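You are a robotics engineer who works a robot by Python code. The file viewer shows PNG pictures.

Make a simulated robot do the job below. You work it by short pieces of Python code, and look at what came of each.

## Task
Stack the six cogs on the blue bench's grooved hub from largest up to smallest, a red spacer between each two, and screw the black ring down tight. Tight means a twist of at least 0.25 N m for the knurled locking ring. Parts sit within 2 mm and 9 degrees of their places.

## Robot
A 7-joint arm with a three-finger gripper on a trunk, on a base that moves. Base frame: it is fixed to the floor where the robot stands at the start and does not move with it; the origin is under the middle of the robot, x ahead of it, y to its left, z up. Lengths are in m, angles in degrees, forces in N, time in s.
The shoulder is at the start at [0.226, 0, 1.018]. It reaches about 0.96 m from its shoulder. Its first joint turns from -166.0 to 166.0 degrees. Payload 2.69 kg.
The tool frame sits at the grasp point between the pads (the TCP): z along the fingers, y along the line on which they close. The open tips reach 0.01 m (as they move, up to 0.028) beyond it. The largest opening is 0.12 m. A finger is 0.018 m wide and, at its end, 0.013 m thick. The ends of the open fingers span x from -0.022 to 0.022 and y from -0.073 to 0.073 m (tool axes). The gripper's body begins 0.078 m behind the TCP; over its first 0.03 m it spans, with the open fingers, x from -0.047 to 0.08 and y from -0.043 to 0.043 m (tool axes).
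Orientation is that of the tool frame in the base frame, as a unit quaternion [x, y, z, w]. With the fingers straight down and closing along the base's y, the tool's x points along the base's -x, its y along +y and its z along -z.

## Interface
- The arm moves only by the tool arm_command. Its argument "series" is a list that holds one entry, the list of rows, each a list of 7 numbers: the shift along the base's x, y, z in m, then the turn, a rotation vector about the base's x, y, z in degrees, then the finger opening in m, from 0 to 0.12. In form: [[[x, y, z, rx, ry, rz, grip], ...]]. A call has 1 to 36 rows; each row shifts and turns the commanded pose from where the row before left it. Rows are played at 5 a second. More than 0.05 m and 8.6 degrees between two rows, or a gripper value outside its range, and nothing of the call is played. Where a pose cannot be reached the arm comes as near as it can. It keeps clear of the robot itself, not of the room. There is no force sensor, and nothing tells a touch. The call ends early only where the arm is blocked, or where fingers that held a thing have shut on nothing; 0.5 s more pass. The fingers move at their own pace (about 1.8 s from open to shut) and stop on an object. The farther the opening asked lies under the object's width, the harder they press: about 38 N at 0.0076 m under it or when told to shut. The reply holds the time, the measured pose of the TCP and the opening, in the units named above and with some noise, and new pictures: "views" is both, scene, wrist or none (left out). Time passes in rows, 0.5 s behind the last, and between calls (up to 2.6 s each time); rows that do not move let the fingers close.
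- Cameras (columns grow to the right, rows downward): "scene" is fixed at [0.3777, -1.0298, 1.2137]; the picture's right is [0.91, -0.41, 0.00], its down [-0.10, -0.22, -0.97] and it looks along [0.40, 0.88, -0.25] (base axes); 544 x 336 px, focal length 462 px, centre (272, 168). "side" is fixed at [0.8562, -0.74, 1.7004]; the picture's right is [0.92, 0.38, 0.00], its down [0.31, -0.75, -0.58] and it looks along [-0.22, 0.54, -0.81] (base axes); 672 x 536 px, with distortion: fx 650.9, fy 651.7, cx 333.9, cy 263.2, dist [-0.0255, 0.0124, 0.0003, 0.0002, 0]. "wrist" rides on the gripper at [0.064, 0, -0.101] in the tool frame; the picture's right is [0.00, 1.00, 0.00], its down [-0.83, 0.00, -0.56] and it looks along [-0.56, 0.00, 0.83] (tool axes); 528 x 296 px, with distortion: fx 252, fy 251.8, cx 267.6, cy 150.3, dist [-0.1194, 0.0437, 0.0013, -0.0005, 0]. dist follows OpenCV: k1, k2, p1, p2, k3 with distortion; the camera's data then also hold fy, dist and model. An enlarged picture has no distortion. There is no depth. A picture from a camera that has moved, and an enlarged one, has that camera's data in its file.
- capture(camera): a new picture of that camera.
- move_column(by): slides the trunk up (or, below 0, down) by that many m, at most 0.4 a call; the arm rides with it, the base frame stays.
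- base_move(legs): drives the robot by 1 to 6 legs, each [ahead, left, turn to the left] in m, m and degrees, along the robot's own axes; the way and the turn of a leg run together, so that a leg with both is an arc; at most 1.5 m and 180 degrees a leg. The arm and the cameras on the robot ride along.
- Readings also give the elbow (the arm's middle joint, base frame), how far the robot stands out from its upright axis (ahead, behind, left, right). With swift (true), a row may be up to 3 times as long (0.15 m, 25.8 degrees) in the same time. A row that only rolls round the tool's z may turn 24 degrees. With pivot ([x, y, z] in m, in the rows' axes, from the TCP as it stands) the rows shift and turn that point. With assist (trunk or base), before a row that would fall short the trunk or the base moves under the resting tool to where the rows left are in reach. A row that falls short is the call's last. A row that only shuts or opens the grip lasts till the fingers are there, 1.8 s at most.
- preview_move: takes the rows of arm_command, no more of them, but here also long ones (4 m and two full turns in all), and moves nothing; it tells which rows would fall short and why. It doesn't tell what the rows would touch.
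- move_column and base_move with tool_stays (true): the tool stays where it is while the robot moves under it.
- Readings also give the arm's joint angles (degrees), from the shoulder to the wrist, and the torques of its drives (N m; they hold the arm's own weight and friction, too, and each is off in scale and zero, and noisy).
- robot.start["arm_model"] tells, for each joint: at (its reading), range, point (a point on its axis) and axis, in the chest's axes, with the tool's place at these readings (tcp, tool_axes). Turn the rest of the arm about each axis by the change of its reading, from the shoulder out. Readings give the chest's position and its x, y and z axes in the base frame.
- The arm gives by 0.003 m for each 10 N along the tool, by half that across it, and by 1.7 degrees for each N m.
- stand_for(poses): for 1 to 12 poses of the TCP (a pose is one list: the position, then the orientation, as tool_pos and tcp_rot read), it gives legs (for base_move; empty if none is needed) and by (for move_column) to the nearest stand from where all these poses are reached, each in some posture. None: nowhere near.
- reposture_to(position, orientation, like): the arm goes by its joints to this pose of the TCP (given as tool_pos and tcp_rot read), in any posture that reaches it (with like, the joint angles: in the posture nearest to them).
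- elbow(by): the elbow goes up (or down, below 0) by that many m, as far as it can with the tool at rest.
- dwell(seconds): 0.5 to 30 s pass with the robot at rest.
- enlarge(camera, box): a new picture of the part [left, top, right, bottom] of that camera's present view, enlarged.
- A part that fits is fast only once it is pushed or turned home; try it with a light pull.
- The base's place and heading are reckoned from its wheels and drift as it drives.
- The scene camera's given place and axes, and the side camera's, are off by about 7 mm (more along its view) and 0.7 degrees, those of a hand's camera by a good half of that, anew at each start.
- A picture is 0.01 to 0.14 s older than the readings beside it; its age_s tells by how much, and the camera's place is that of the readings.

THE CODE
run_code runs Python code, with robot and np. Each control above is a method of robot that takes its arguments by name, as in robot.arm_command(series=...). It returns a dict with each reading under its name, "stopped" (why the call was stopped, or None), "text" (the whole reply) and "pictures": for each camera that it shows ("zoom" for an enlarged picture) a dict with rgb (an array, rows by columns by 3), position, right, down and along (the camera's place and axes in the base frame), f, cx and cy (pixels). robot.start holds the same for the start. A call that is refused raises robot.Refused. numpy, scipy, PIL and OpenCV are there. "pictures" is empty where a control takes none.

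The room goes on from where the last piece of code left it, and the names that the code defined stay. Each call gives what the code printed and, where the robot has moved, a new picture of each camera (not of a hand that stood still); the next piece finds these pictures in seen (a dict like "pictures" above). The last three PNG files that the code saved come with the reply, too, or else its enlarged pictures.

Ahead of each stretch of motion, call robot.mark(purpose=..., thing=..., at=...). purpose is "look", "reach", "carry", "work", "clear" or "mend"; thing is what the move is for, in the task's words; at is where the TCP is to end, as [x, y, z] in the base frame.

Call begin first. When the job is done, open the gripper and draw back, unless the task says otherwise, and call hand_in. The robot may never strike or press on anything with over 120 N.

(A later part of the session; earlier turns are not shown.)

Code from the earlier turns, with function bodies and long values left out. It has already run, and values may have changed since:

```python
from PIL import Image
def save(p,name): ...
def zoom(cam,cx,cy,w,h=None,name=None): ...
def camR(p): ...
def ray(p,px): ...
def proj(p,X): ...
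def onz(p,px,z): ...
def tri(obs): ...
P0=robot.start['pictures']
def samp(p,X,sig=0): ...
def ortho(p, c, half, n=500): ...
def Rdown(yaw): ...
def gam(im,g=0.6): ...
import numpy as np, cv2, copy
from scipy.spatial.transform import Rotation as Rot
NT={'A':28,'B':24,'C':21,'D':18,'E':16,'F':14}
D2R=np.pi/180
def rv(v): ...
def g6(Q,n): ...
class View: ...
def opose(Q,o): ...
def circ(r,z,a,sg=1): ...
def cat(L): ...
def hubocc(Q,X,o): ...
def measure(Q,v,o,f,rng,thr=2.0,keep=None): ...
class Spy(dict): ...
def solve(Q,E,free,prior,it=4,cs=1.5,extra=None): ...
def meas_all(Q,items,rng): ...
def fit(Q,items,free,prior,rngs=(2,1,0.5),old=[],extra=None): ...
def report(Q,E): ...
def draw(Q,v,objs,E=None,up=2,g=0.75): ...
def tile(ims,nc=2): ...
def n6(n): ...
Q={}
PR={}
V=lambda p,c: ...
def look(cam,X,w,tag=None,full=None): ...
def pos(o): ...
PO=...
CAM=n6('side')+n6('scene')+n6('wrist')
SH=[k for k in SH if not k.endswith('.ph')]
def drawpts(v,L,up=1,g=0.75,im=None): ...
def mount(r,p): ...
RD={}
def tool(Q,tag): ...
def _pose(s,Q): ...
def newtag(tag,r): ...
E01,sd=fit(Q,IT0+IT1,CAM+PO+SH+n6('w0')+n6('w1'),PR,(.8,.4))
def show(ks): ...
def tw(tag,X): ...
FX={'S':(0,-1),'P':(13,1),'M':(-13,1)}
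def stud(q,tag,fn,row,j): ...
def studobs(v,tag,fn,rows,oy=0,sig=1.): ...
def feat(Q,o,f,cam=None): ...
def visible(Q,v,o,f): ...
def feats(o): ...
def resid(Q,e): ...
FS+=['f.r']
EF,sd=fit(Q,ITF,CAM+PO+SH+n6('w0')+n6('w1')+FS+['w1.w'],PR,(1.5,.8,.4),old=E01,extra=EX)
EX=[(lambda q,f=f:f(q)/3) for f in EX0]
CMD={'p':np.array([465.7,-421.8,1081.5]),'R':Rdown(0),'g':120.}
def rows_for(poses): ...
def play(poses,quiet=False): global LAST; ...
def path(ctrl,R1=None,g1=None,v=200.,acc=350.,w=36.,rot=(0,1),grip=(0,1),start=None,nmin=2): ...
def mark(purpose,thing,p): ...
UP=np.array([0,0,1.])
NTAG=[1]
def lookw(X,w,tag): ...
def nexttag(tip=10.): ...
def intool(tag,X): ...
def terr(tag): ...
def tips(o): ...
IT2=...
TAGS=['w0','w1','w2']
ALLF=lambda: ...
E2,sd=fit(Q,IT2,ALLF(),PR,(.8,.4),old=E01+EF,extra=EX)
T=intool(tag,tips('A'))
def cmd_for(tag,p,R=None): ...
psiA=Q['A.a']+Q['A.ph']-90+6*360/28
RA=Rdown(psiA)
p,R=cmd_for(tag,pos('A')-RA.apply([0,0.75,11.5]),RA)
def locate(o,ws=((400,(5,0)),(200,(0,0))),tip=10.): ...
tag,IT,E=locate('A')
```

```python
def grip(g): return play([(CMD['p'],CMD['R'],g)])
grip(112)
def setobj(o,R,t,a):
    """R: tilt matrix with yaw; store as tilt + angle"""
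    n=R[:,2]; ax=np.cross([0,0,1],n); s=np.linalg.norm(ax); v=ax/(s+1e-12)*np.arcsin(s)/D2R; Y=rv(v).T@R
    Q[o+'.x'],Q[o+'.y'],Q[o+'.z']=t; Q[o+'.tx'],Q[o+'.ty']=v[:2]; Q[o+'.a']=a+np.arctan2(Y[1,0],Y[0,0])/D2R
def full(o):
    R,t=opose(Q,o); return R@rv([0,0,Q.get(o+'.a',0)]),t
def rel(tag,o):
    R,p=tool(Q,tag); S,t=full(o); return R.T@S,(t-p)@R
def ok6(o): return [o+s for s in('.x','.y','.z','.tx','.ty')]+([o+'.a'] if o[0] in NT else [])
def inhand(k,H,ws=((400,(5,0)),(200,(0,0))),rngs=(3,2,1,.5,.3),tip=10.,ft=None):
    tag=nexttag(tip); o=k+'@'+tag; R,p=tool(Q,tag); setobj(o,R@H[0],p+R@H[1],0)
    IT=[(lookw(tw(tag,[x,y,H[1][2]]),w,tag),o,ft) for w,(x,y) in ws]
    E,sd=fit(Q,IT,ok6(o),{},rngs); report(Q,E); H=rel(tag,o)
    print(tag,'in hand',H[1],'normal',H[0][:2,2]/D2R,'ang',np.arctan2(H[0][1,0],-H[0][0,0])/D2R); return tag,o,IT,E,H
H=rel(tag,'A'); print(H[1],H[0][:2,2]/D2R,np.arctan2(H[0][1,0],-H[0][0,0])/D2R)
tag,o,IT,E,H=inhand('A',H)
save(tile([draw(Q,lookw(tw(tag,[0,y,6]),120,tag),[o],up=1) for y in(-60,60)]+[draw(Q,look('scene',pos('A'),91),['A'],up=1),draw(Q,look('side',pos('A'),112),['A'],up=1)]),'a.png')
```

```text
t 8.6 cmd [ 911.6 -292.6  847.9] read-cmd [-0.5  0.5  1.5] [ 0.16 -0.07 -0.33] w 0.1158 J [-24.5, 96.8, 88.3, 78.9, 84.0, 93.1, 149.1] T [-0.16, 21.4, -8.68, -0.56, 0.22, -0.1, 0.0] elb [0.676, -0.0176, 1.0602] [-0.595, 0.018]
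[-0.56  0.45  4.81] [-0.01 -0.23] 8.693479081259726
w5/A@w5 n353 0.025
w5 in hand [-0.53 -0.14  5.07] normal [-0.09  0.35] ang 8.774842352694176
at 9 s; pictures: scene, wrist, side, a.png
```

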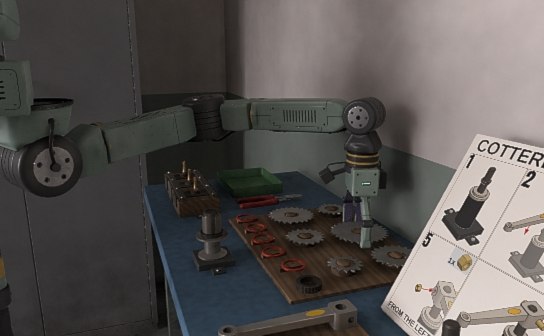

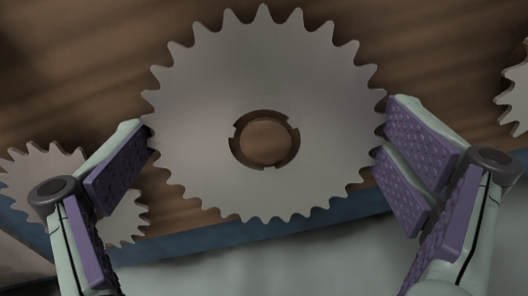

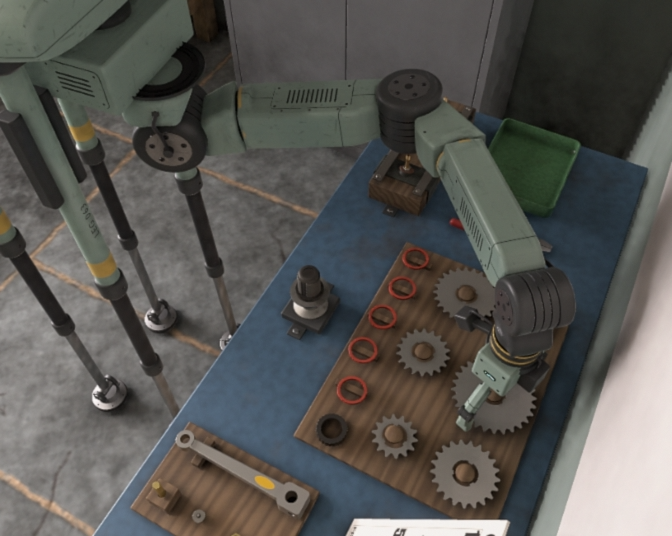

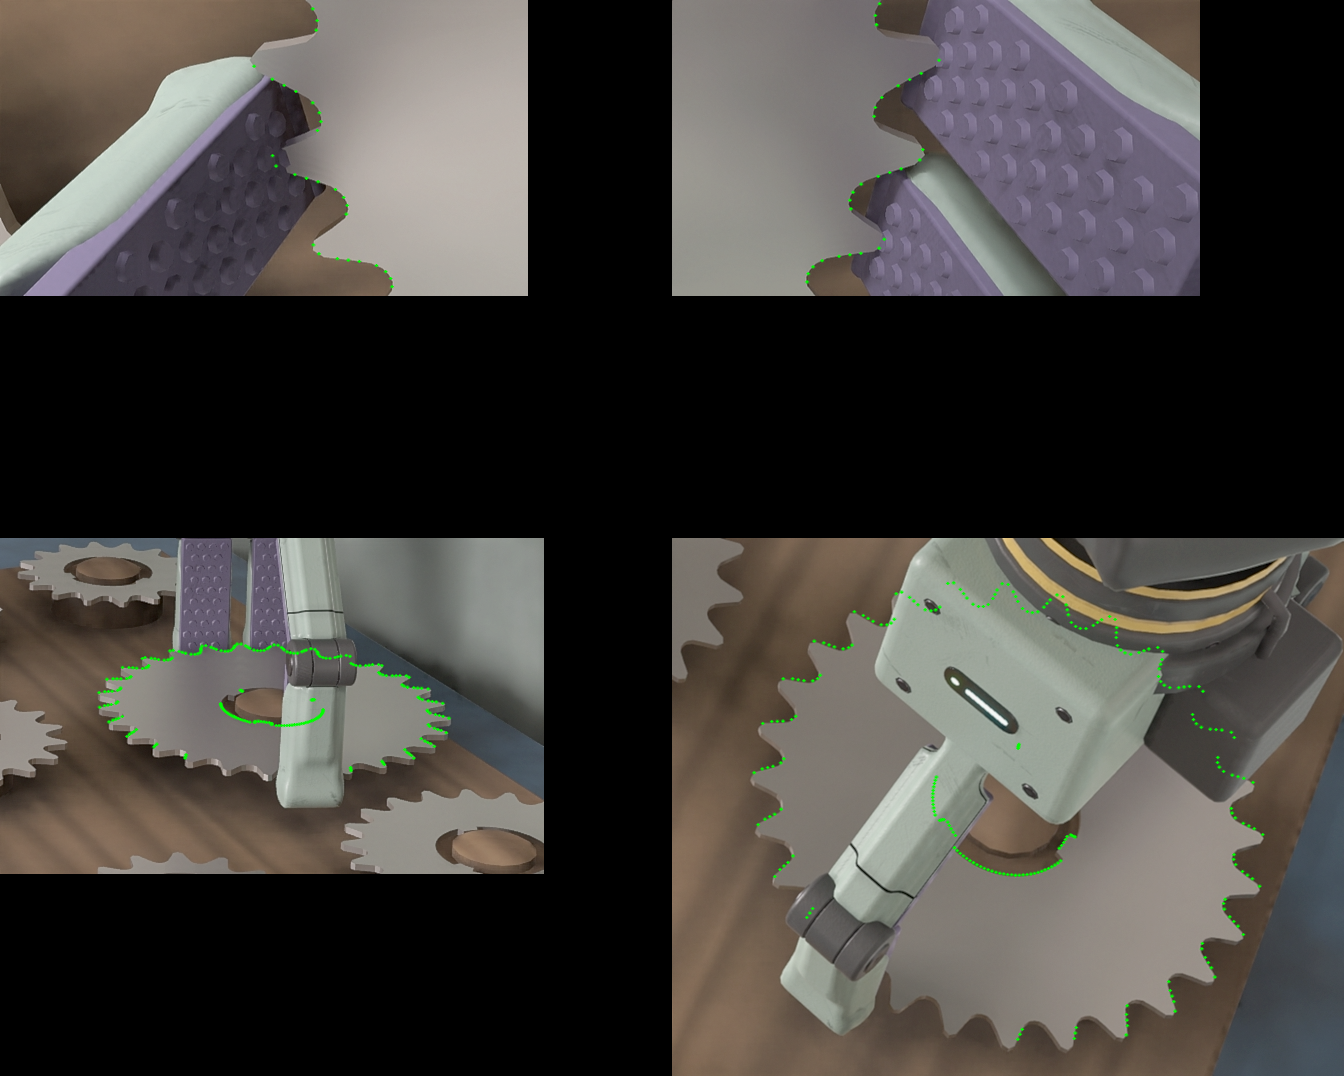

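```python
def tool_for(H,t,a=None,psi=None):
    """tool pose that puts the held part level at t (with tab angle a, or tool yaw psi)"""
    if a is not None: R=rv([0,0,a])@H[0].T
    else:
        R0=Rdown(psi).as_matrix(); n=R0@H[0][:,2]; ax=np.cross(n,UP); R=rv(ax/(np.linalg.norm(ax)+1e-12)*np.arcsin(np.linalg.norm(ax))/D2R)@R0
    return np.array(t)-R@H[1],Rot.from_matrix(R)
def clearance(ps,rad,below):
    P=np.array([CMD['p']]+[p for p,_,_ in ps]); P=np.vstack([P[:-1]+(P[1:]-P[:-1])*f for f in(0,.25,.5,.75)])
    d=np.linalg.norm(P[:,:2]-pos('hub')[:2],axis=1); m=(d<rad+18)&(d>8)
    return round((P[m,2]-below-Q['hub.z']).min(),1) if m.any() else None
def carry_path(p,R,h=35):
    p0=CMD['p']; zt=p[2]+h
    return path([p0+UP*35,np.r_[p0[:2]*.7+p[:2]*.3,zt+5],np.r_[p[:2],zt],p],R,v=170,acc=250,rot=(.08,.9))
p,R=tool_for(H,pos('hub')+UP*8,Q['hub.a']); ps=carry_path(p,R); print(len(ps),clearance(ps,75,14),p,R.as_euler('xyz',degrees=True))
mark('carry','largest cog',p-UP*45); play(ps)
tag,o,IT,E,H=inhand('A',H)
ITs=[(look('side',pos(o),112),o),(look('scene',pos(o)-UP*10,91),o)]
Es,sd=fit(Q,ITs,ok6(o),{},(3,2,1,.5,.3)); report(Q,Es); show(ok6(o)); print(pos(o)-pos('hub'),Q['hub.a'])
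vh=lookw(tw(tag,H[1]),110,tag)
E2_,sd=fit(Q,IT,n6(tag),PR,(2,1,.5,.3)); print(terr(tag))
save(tile([draw(Q,i[0],[o,'hub'],up=1) for i in ITs]),'a.png'); save(draw(Q,vh,[o,'hub']),'b.png')
```

```text
15 18.4 [ 608.76 -249.55  934.81] [ 179.65    0.09 -164.32]
t 11.9 cmd [ 608.8 -249.6  934.8] read-cmd [-1.6  0.9  0.8] [ 0.19  0.19 -0.39] w 0.1158 J [-51.9, 109.9, 67.9, 136.0, 60.4, 90.6, 76.5] T [-0.49, 11.77, -7.78, -3.95, 0.04, -0.06, 0.03] elb [0.5654, 0.1083, 1.1565] [-0.595, 0.018]
w6/A@w6 n356 0.031
w6 in hand [-0.55 -0.14  5.1 ] normal [-0.07  0.37] ang 8.776930667538217
side/A@w6 n141 0.031; scene/A@w6 n200 0.043
A@w6.x 608.89, A@w6.y -249.60, A@w6.z 931.71, A@w6.tx 0.03, A@w6.ty 0.05, A@w6.a 24.16
[-0.42 -0.09  9.97] 24.458575576218763
(array([-0.44, -0.1 ,  2.  ]), array([ 0.05,  0.08, -0.3 ]))
at 12 s; pictures: scene, wrist, side, a.png, b.png
```

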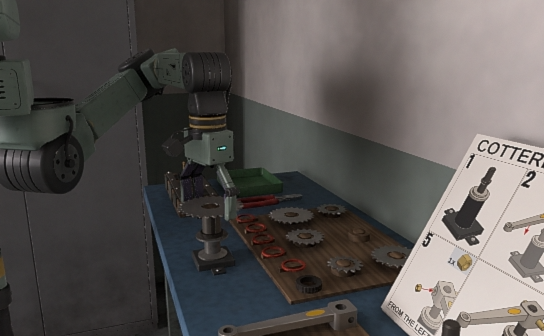

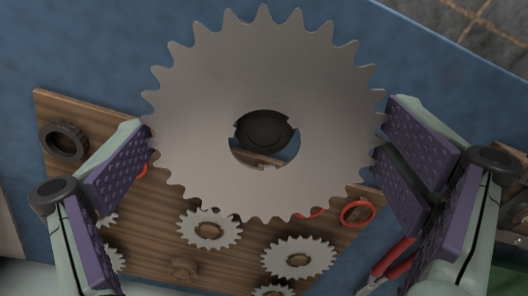

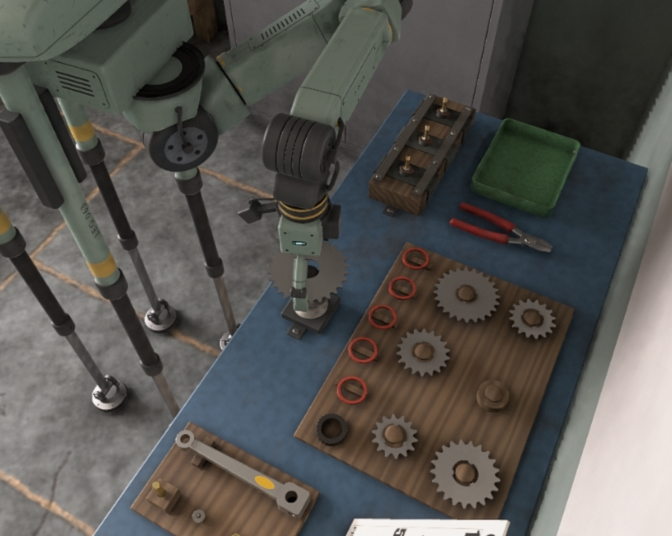

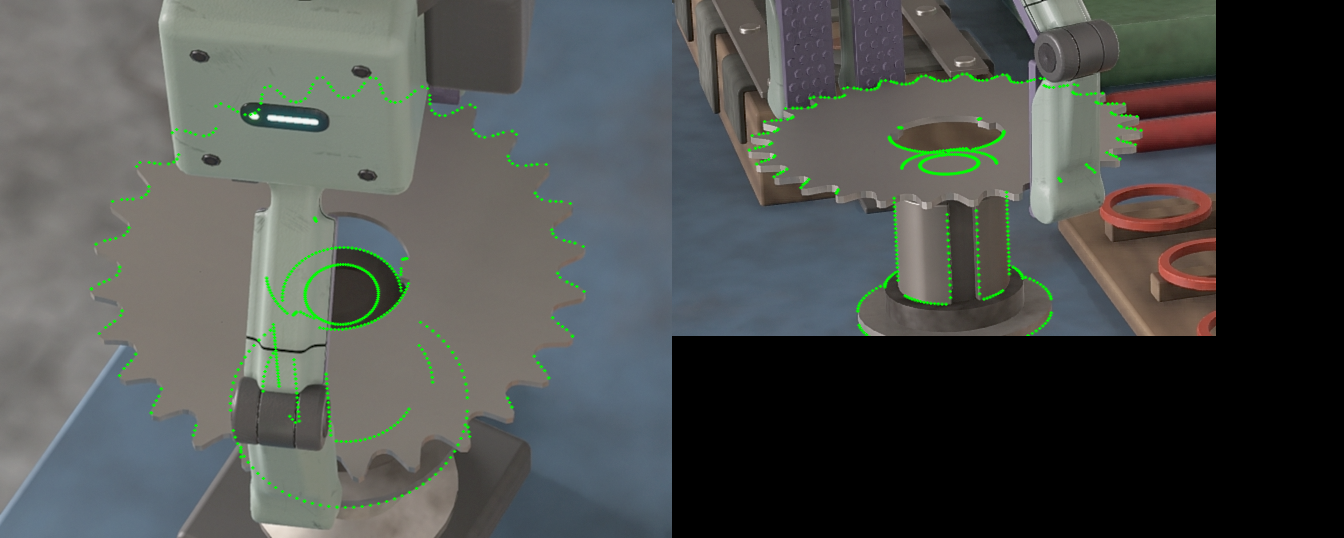

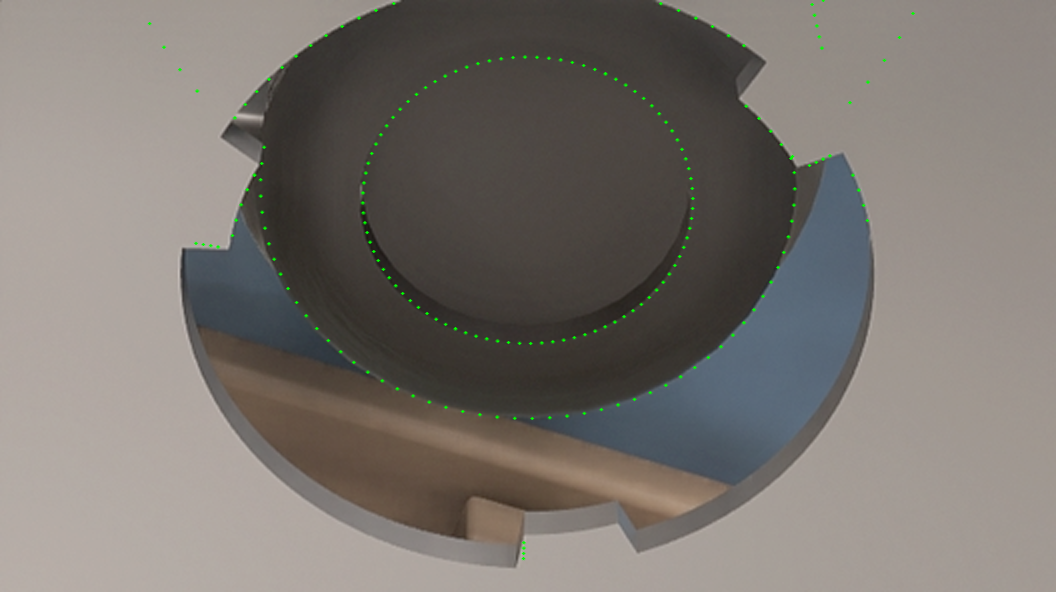

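```python
def athub(k,H,pic=True,rngs=(2,1,.5,.3)):
    cog=k in NT; R0=Q[k+'.R'] if cog else 22
    ws=((min(400,R0*6.8),(4,0)),(150,(0,0))) if cog else ((190,(0,0)),)
    tag,o,IT,E,H=inhand(k,H,ws,rngs)
    ITs=[(look('side',pos(o),112),o),(look('scene',pos(o)-UP*5,91),o)]
    fit(Q,ITs,ok6(o)[:3],{},(3,2,1)); R,p=tool(Q,tag); d=pos(o)-(p+R@H[1])
    for i in range(3): Q[f'{tag}.{i}']+=d[i]
    pr={f'{tag}.{i}':(0,2 if i<3 else .2) for i in range(6)}
    E,sd=fit(Q,IT+ITs,ok6(o)+n6(tag),pr,(1,.5,.3)); report(Q,E); H=rel(tag,o)
    off=pos(o)-pos('hub'); da=(Q[o+'.a']-Q['hub.a']+60)%120-60 if cog else 0
    print('OFF',off,'da %.2f tilt %.2f %.2f'%(da,Q[o+'.tx'],Q[o+'.ty']),'err',terr(tag))
    if pic: save(tile([draw(Q,i[0],[o,'hub'] if i[0].cam=='wrist' else [o],up=1) for i in ITs+IT[-1:]],3),'a.png')
    global LASTE; LASTE=E
    return tag,o,H,off,np.array([Q[o+'.tx'],Q[o+'.ty'],da])
off=pos(o)-pos('hub')
p=CMD['p']-off+UP*2.3
play(path([p+UP*4,p],Rot.from_rotvec([0,0,.3],degrees=True)*CMD['R'],v=25,acc=80))
tag,o,H,off,dr=athub('A',H)
```

```text
t 13.0 cmd [ 609.2 -249.5  927.1] read-cmd [0.1 1.2 0.2] [ 0.08  0.17 -0.11] w 0.1158 J [-51.9, 109.5, 69.2, 136.7, 61.6, 89.7, 75.8] T [-0.56, 11.68, -7.56, -3.77, 0.09, -0.04, -0.03] elb [0.5646, 0.1066, 1.154] [-0.595, 0.018]
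w7/A@w7 n326 0.028
w7 in hand [-0.51 -0.15  5.02] normal [-0.01  0.36] ang 8.776827044807561
w7/A@w7 n326 0.029; side/A@w7 n151 0.029; scene/A@w7 n206 0.031
OFF [-0.19 -0.07  1.31] da 0.22 tilt -0.03 0.06 err (array([-0.59, -0.15,  0.93]), array([-0.01,  0.15, -0.08]))
at 13 s; pictures: scene, wrist, side
```

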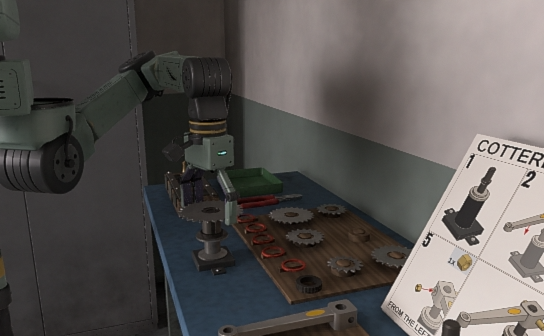

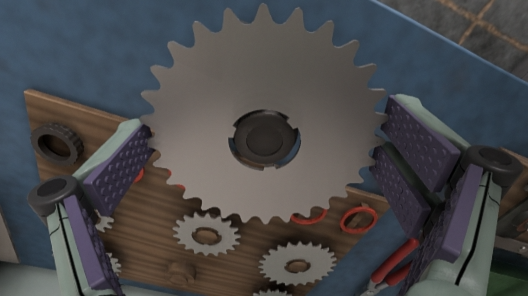

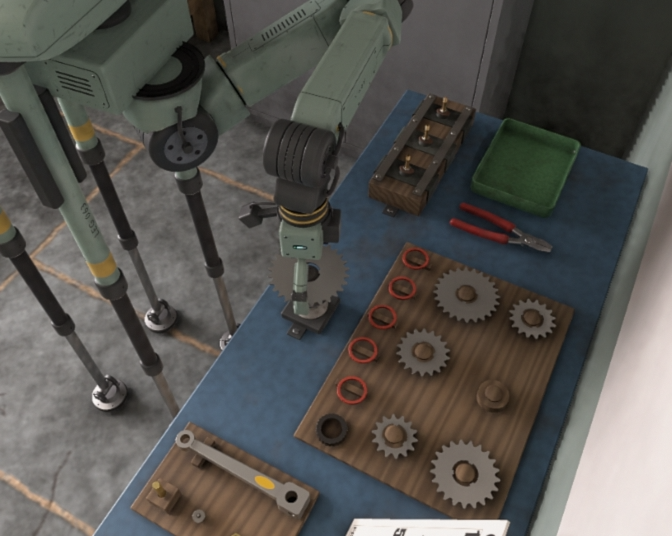

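```python
def save(p,name):
    im=p['rgb'] if isinstance(p,dict) else p
    s=1500/max(im.shape[:2])
    if s<1: im=cv2.resize(im,None,fx=s,fy=s,interpolation=cv2.INTER_AREA)
    Image.fromarray(im).save(name)
p=CMD['p']-off+UP*-9
play(path([p+UP*8,p],v=20,acc=80))
tag,o,H,off,dr=athub('A',H)
```

```text
t 14.3 cmd [ 609.4 -249.4  916.8] read-cmd [-0.9 -1.5  0.2] [ 0.08  0.17 -0.11] w 0.1156 J [-51.7, 109.0, 70.7, 137.3, 63.0, 88.9, 75.5] T [-0.36, 11.35, -7.39, -4.53, 0.5, -0.12, 0.07] elb [0.5753, 0.107, 1.1477] [-0.595, 0.018]
w8/A@w8 n300 0.027
w8 in hand [-0.5  -0.14  5.01] normal [-1.19  0.54] ang 8.82398278573755
w8/A@w8 n303 0.029; side/A@w8 n150 0.027; scene/A@w8 n192 0.042
OFF [ 0.39 -0.16 -8.4 ] da 0.25 tilt -0.48 1.20 err (array([-0.18, -0.31,  1.52]), array([ 0.02,  0.18, -0.1 ]))
at 14 s; pictures: scene, wrist, side, a.png
```

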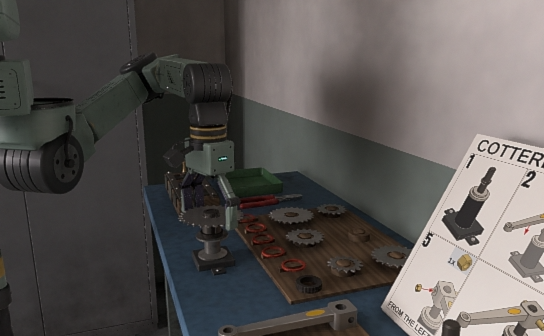

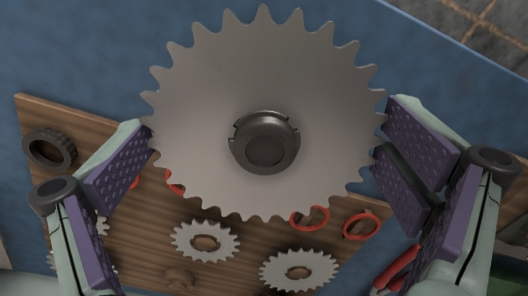

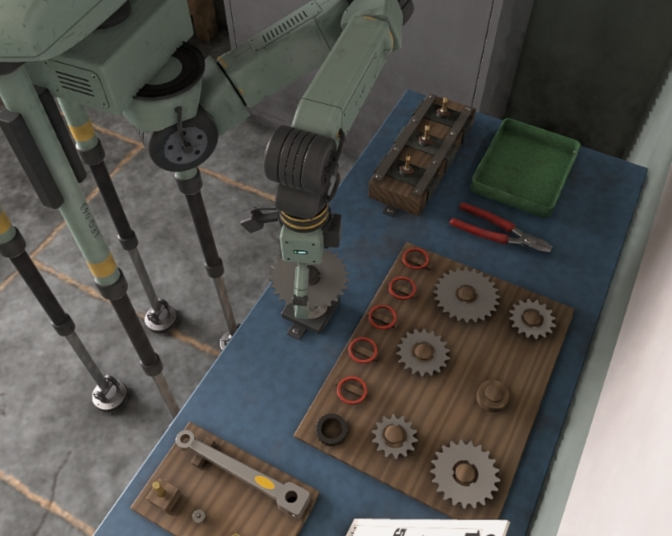

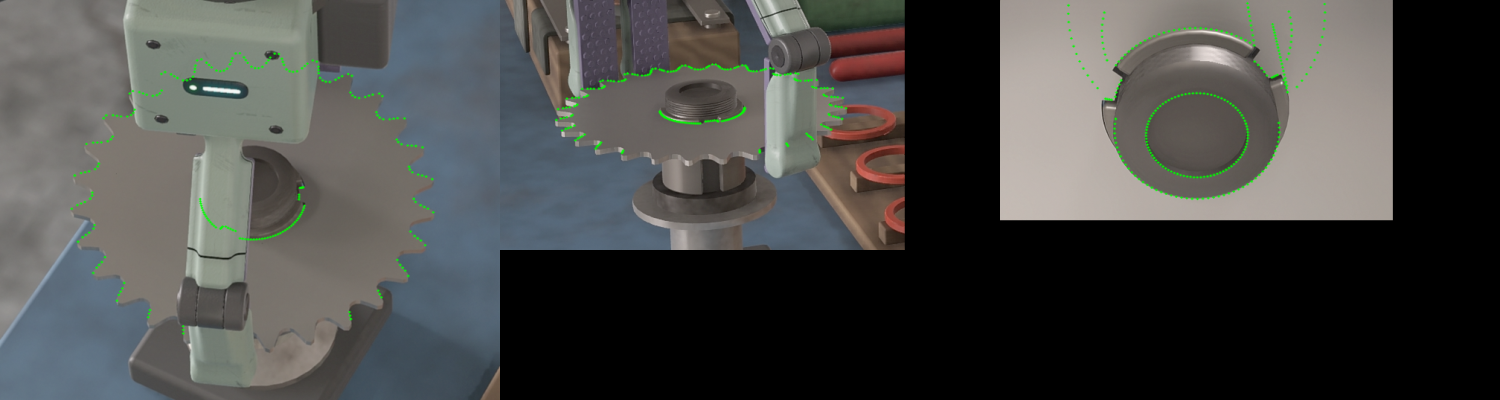

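```python
vh=lookw(pos(o)+UP*3,130,tag); vs=look('scene',pos(o),50); vd=look('side',pos(o),50)
save(draw(Q,vh,[],up=2.5,g=.6),'a.png'); save(draw(Q,vs,[],up=2,g=.6),'b.png')
Q2=dict(Q); E,sd=fit(Q2,[(vh,'hub',['top','rec'])],['hub.x','hub.y'],{},(.6,.3)); print(Q2['hub.x']-Q['hub.x'],Q2['hub.y']-Q['hub.y']); show([k for k in Q if k.startswith('h.')])
```

```text
0.12461872879293878 -0.08910254170328358
h.rrec 8.91, h.rtop 14.45, h.ztop 0.56, h.r 17.19, h.rcol 21.28, h.zcol 39.01, h.rfl 29.92, h.zfl 46.40, h.zflb 49.42, h.gw 15.34
at 14 s; pictures: a.png, b.png
```

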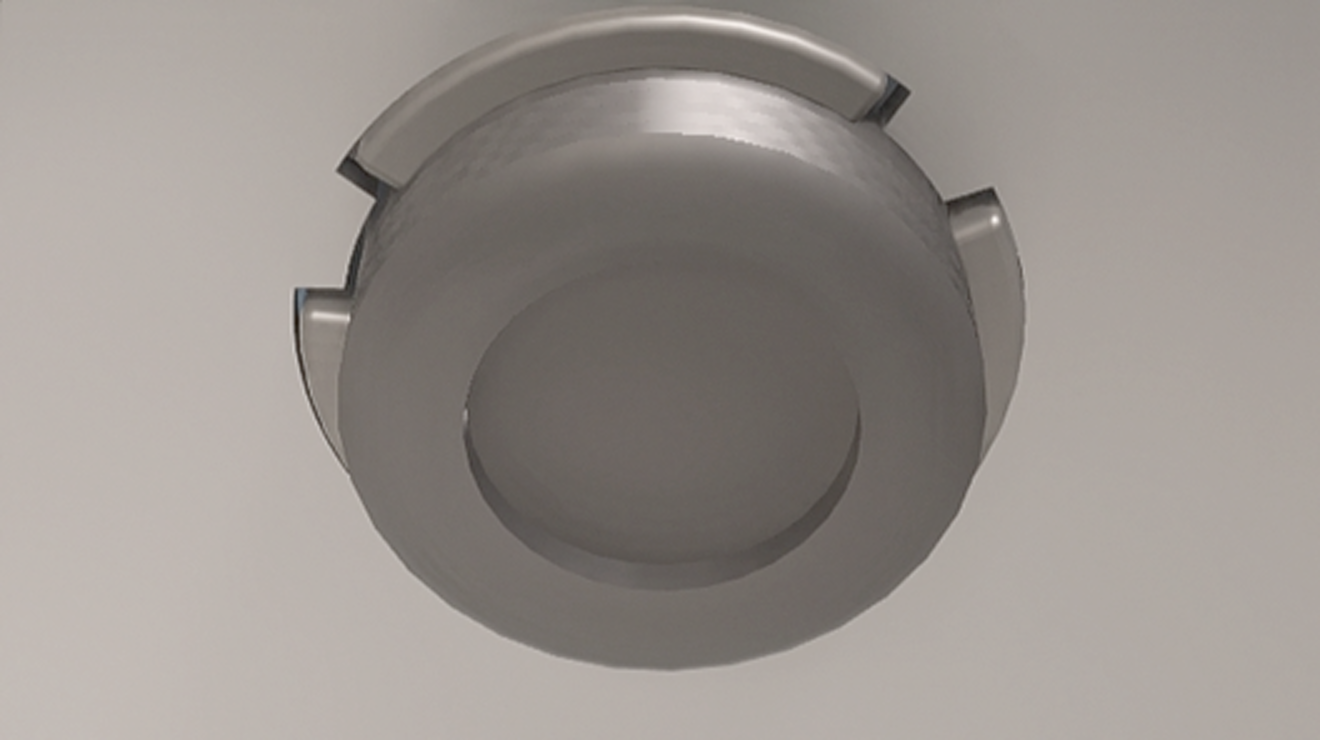

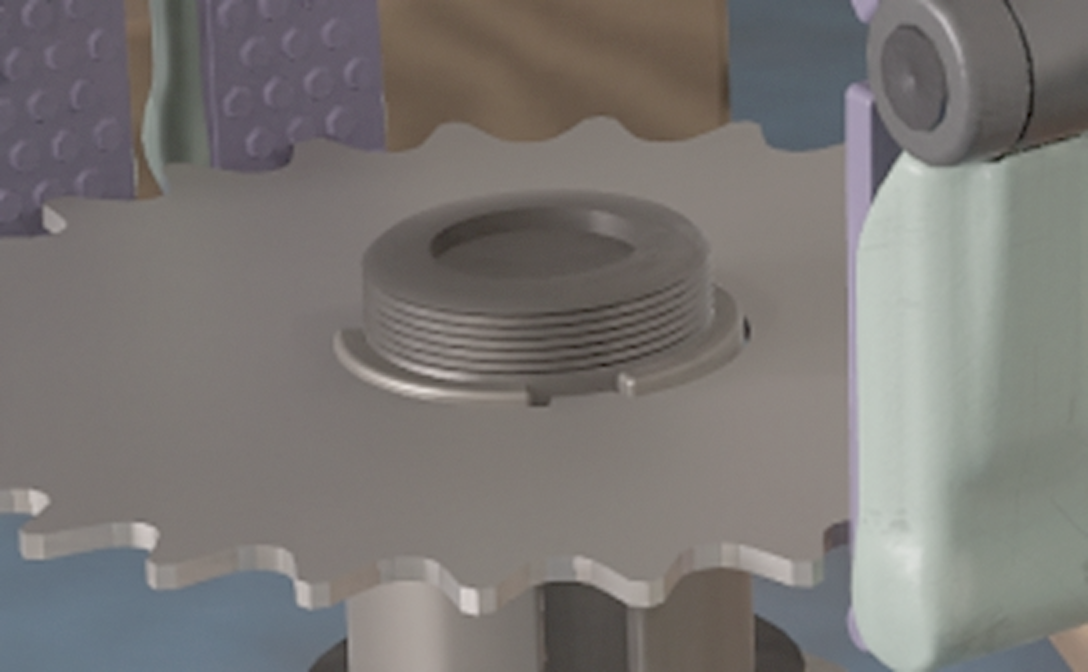

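```python
p=CMD['p']+[-.35,.1,-28.6]
play(path([p+UP*25,p],Rot.from_rotvec([.3,-.8,-.2],degrees=True)*CMD['R'],v=25,acc=80,rot=(0,.5)))
tag,o,H,off,dr=athub('A',H)
```

```text
t 16.1 cmd [ 609.  -249.3  888.2] read-cmd [-1.   0.8 -0.7] [-0.07 -0.17  0.2 ] w 0.1156 J [-51.2, 108.0, 75.0, 140.0, 68.1, 86.2, 73.7] T [-0.19, 11.71, -6.75, -2.86, -0.08, -0.05, 0.07] elb [0.5766, 0.1109, 1.1405] [-0.595, 0.018]
w9/A@w9 n232 0.028
w9 in hand [-0.52 -0.15  5.03] normal [-1.08  0.49] ang 8.827767025513438
w9/A@w9 n231 0.026; side/A@w9 n130 0.027; scene/A@w9 n167 0.036
OFF [ -0.3   -0.08 -37.28] da 0.31 tilt -0.24 -0.06 err (array([-0.65, -0.33,  1.26]), array([-0.14, -0.16,  0.17]))
at 16 s; pictures: scene, wrist, side, a.png
```

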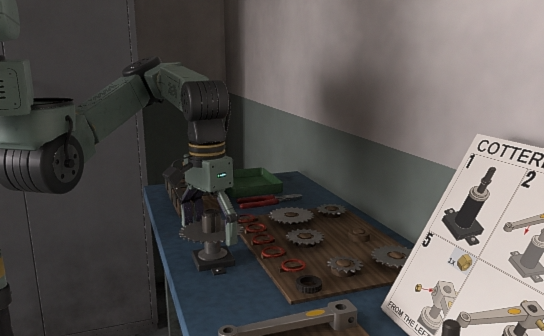

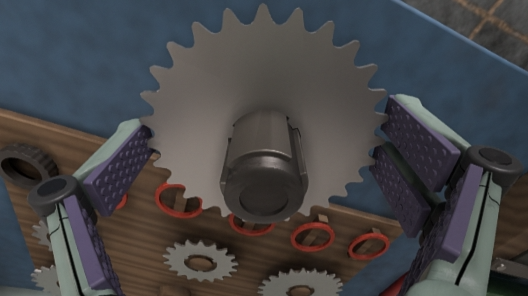

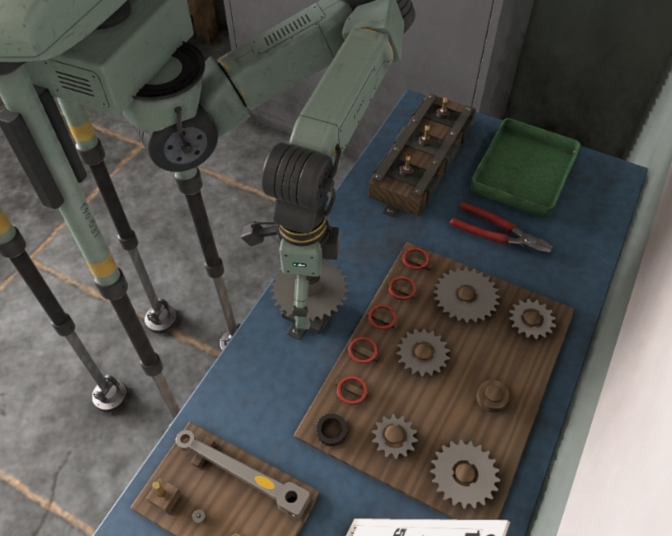

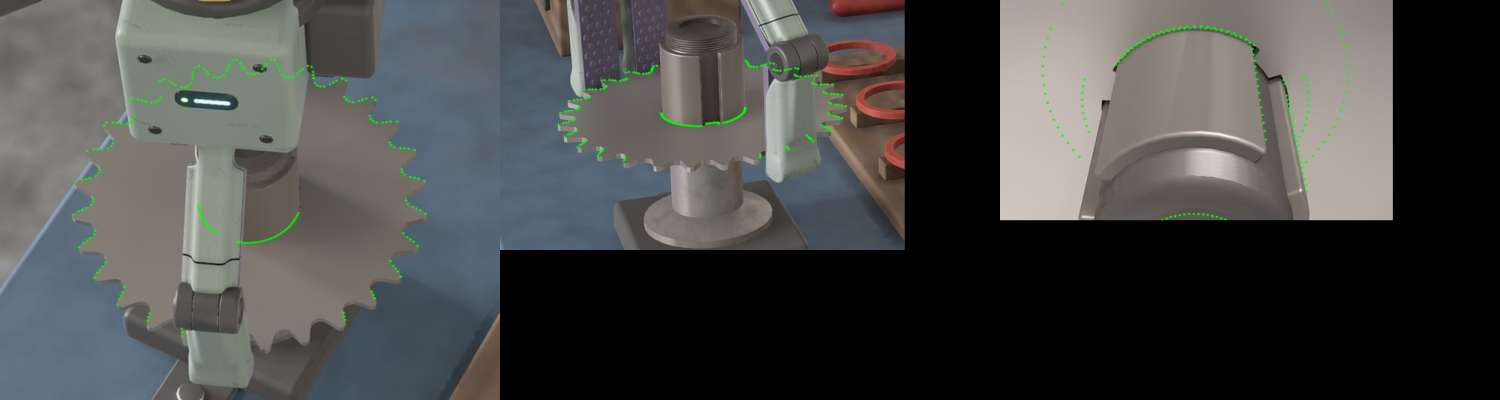

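```python
vh=lookw(pos('hub')-UP*10,220,tag)
Q2=dict(Q); Eh,sd=fit(Q2,[(vh,'hub',['top','rec','sil'])],['hub.x','hub.y'],{},(.6,.3)); print(Q2['hub.x']-Q['hub.x'],Q2['hub.y']-Q['hub.y'])
KEEP=[(tag,o,LASTE+Eh)]
p=CMD['p']+CMD['R'].apply([0,-0.9,0])
mark('clear','largest cog',p+UP*70)
play([(CMD['p'],CMD['R'],120),(p,CMD['R'],120)])
tag,o,H,off,dr=athub('A',H)
save(tile([draw(Q,lookw(tw(tag,[0,y,6]),120,tag),[o],up=1) for y in(-60,60)]),'a.png')
```

```text
0.08990666248200796 -0.0769708505672213
t 17.2 cmd [ 609.3 -250.2  888.2] read-cmd [-1.2  0.5  0.3] [ 0.05 -0.15  0.2 ] w 0.1197 J [-51.0, 108.0, 75.2, 139.9, 68.1, 86.2, 73.6] T [0.09, 11.17, -7.12, -3.47, 0.11, -0.04, 0.08] elb [0.5767, 0.1065, 1.1371] [-0.595, 0.018]
w10/A@w10 n233 0.024
w10 in hand [-1.    0.69  4.9 ] normal [-1.03  0.29] ang 8.873569145719294
w10/A@w10 n229 0.023; side/A@w10 n133 0.024; scene/A@w10 n162 0.038
OFF [ -0.26   0.01 -37.41] da 0.32 tilt 0.03 -0.01 err (array([-1.08, -0.32,  1.  ]), array([-0.05, -0.13,  0.13]))
at 17 s; pictures: scene, wrist, side, a.png
```

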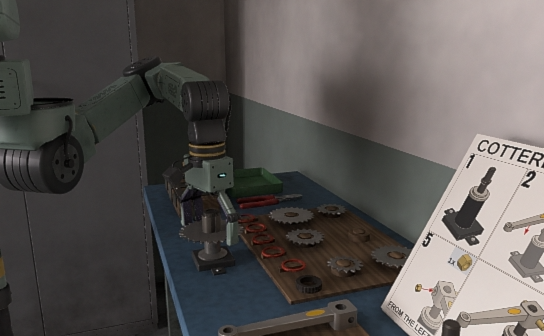

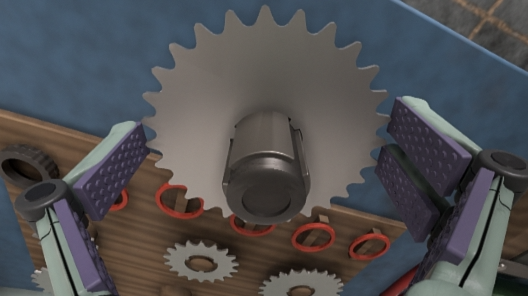

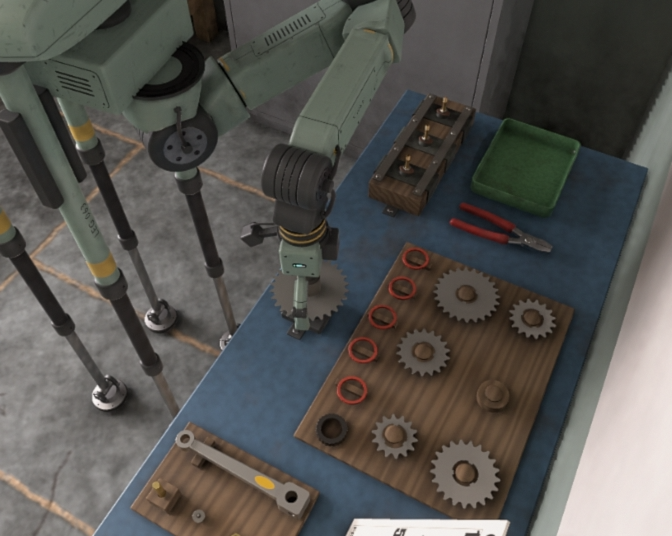

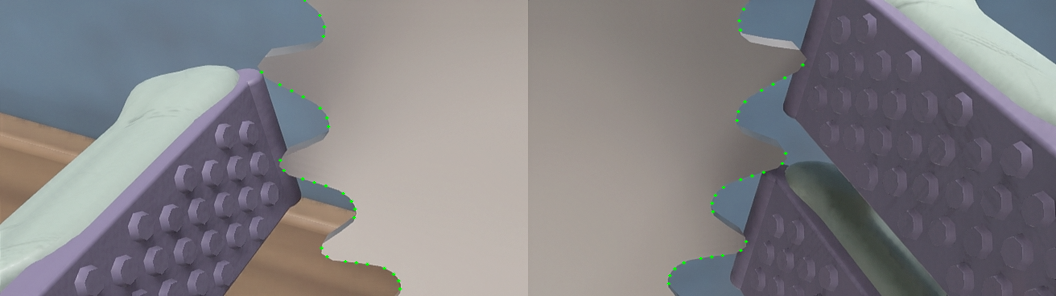

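```python
PSI_S=-5.
def leave_and_reach(p,R,g,thing_left,thing,slow=(2,6,12),ztop=968,gr=(.3,.6)):
    p0=CMD['p'].copy(); pre=[(p0+UP*s,CMD['R'],CMD['g']) for s in slow]; st=pre[-1] if pre else None
    ps=pre+path([np.r_[p0[:2],ztop-20],np.r_[p0[:2],ztop+6],np.r_[p[:2],ztop-10],p],R,g,v=190,acc=330,rot=(.25,.9),grip=gr,start=st)
    return ps
tgt=pos('s5')+UP*36
ps=leave_and_reach(tgt,Rdown(PSI_S),51,'','')
for p,R,g in ps: print(p.round(0),round(g))
print(clearance(ps,40,28))
mark('reach','red spacer',tgt-UP*12); play(ps)
tag=nexttag(27.)
IT=[(lookw(pos('s5'),190,tag),'s5'),(lookw(pos('B'),200,tag),'B'),(lookw(pos('s4'),190,tag),'s4')]
E,sd=fit(Q,IT,n6(tag),{f'{tag}.{i}':(0,2 if i<3 else .2) for i in range(6)},(3,2,1,.5,.3)); report(Q,E); print(terr(tag),intool(tag,pos('s5')))
def lips(tag,extra=[]):
    w=Q[tag+'.w']/2; z=Q[tag+'.tip']
    IL=[(lookw(tw(tag,[0,0,z]),200,tag),'f:'+tag)]+[(look(c,tw(tag,[0,w,z]),91),'f:'+tag,['lipP','lipM']) for c in('scene','side')]
    E,sd=fit(Q,IL,[tag+'.w',tag+'.tip'],{tag+'.w':(2*w,.3)},(2,1,.5,.3)); report(Q,E); show([tag+'.w',tag+'.tip']); return IL
IL=lips(tag)
save(tile([draw(Q,i[0],[i[1]],up=1) for i in IT+IL],2),'a.png')
```

```text
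[ 609. -250.  890.] 120
[ 609. -250.  894.] 120
[ 609. -250.  900.] 120
[ 609. -250.  907.] 120
[ 609. -250.  926.] 120
[ 609. -250.  959.] 120
[ 631. -225.  969.] 117
[ 655. -196.  968.] 88
[ 680. -167.  964.] 60
[ 703. -139.  954.] 51
[ 722. -117.  931.] 51
[ 731. -106.  902.] 51
[ 733. -104.  883.] 51
[ 733. -104.  876.] 51
14.3
t 20.4 cmd [ 733.2 -104.2  876. ] read-cmd [-1.1  1.3 -1.1] [-0.23 -0.1  -0.16] w 0.0503 J [-66.9, 97.8, 79.3, 122.3, 77.6, 94.5, 128.3] T [-1.08, 15.29, -10.01, -1.44, 0.14, -0.12, 0.02] elb [0.5078, 0.1798, 1.0719] [-0.595, 0.018]
w11/s5 n148 0.049; w11/B n196 0.024; w11/s4 n113 0.098
(array([-1.07,  0.43, -0.4 ]), array([-0.35, -0.2 , -0.23])) [-0.96 -0.12 35.6 ]
w11/f:w11 n41 0.051; scene/f:w11 n14 0.047; side/f:w11 n16 0.050
w11.w 50.39, w11.tip 27.46
at 20 s; pictures: scene, wrist, side, a.png
```

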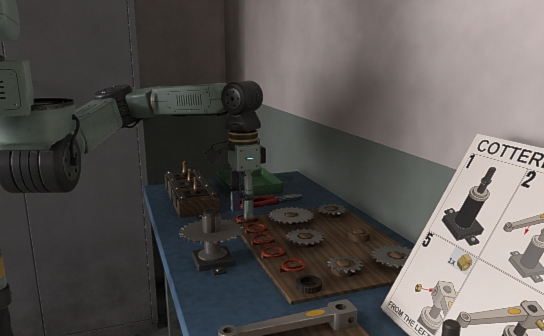

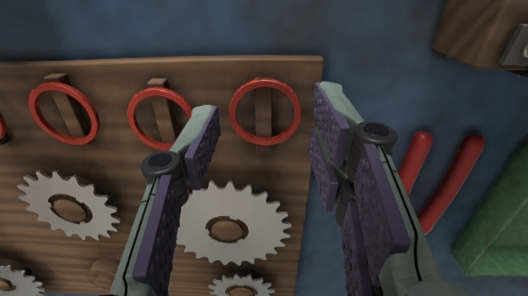

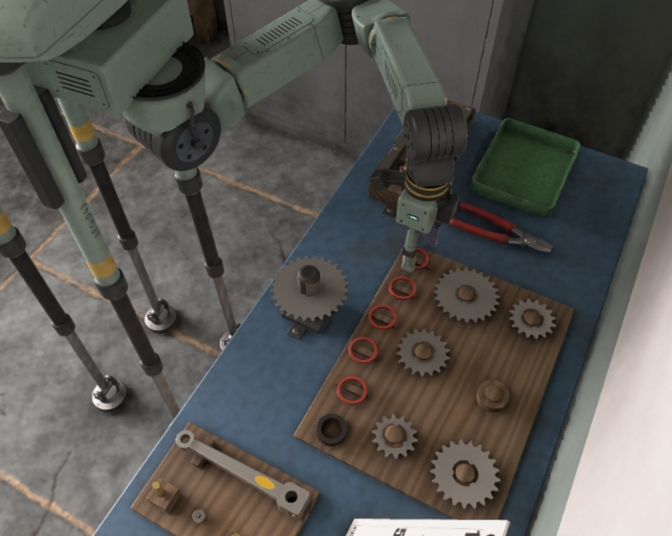

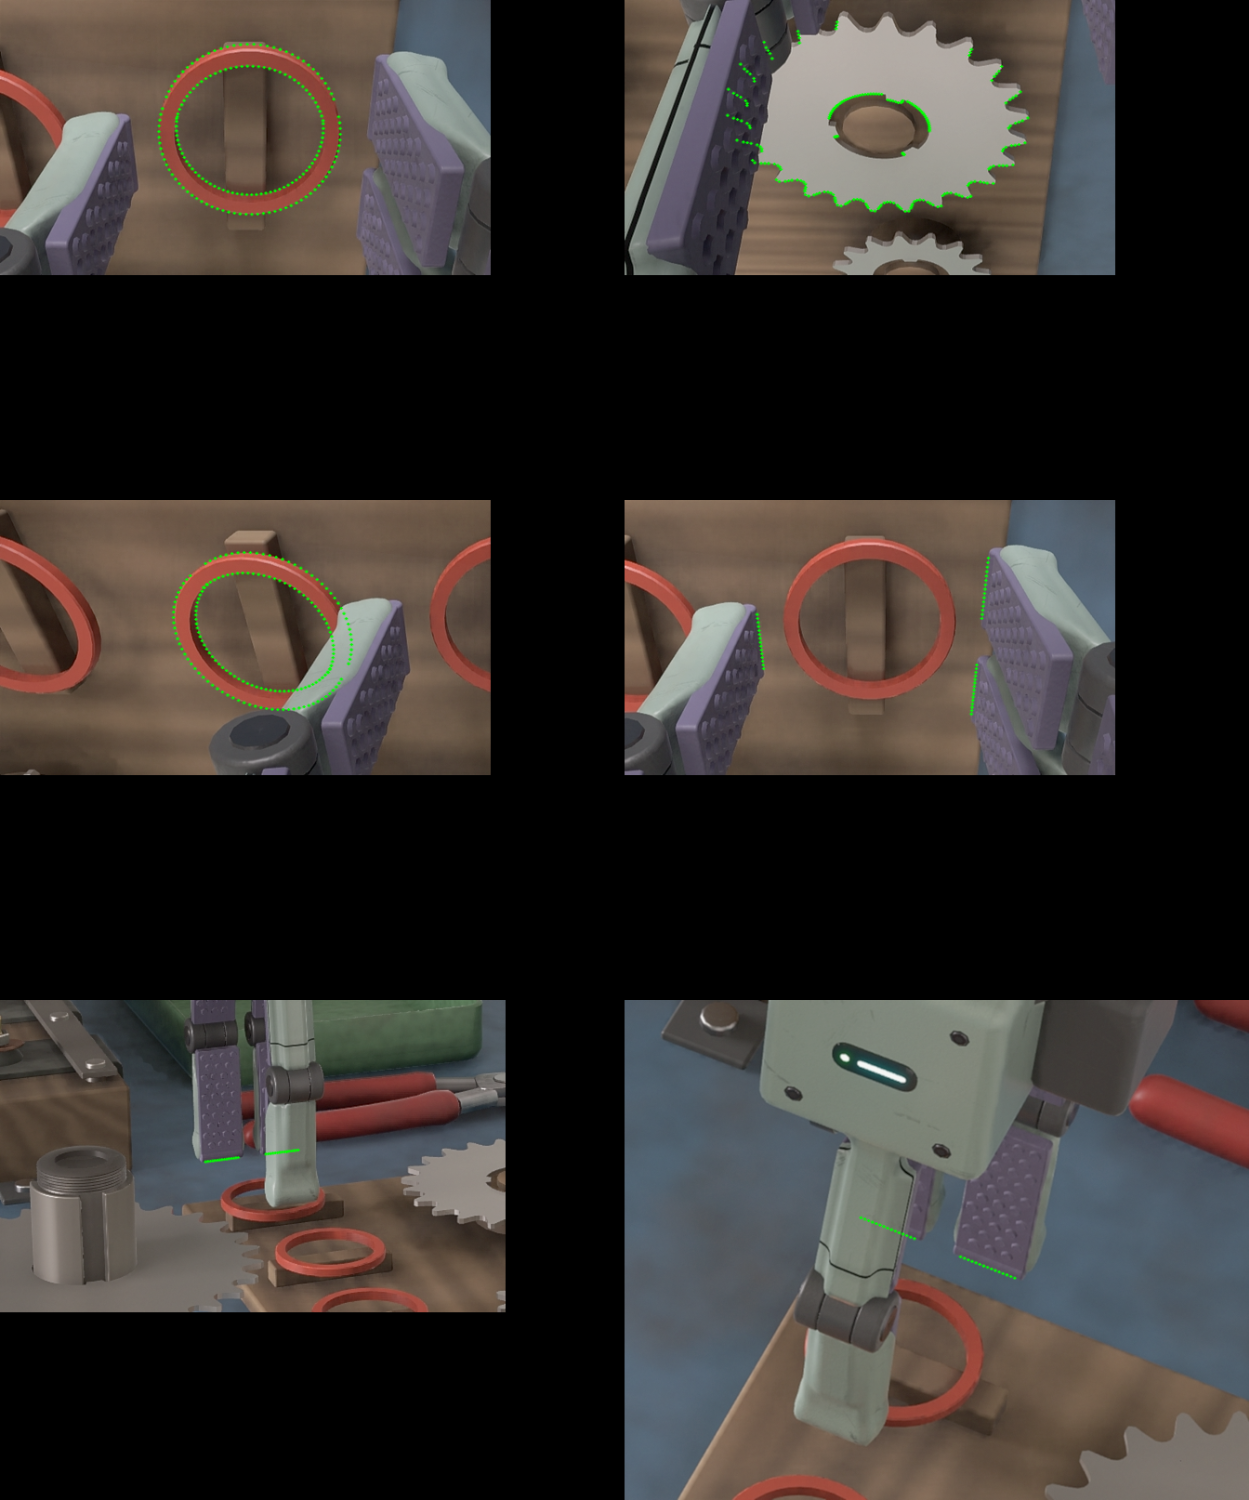

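```python
def tipz(w): return 28.17-62.4+np.sqrt(62.4**2-(w/2-15.85)**2)
RS=Rdown(PSI_S)
p,R=cmd_for(tag,pos('s5')-RS.apply([0,0,23.2-0.6]),RS)
play(path([p+UP*6,p],R,v=40,acc=120)+[(p,R,37.0)])
H0=(RS.as_matrix().T,np.array([0,0,23.2]))
tag,o,IT,E,H=inhand('s5',H0,((190,(0,0)),),tip=28.)
save(tile([draw(Q,IT[0][0],[o],up=1.5),draw(Q,look('scene',pos('s5'),50),[],up=1.4),draw(Q,look('side',pos('s5'),60),[],up=1)]),'a.png')
```

```text
t 22.6 cmd [ 734.3 -104.6  863. ] read-cmd [-1.1  1.2 -0.5] [ 0.01  0.13 -0.05] w 0.0413 J [-66.3, 97.3, 81.1, 122.5, 79.0, 93.9, 127.6] T [-0.68, 14.82, -9.24, -1.22, 0.08, -0.06, 0.05] elb [0.5093, 0.1772, 1.0686] [-0.595, 0.018]
w12/s5@w12 n143 0.046
w12 in hand [ 0.05  0.43 22.61] normal [-0.69  0.35] ang 4.995147023895377
at 23 s; pictures: scene, wrist, side, a.png
```

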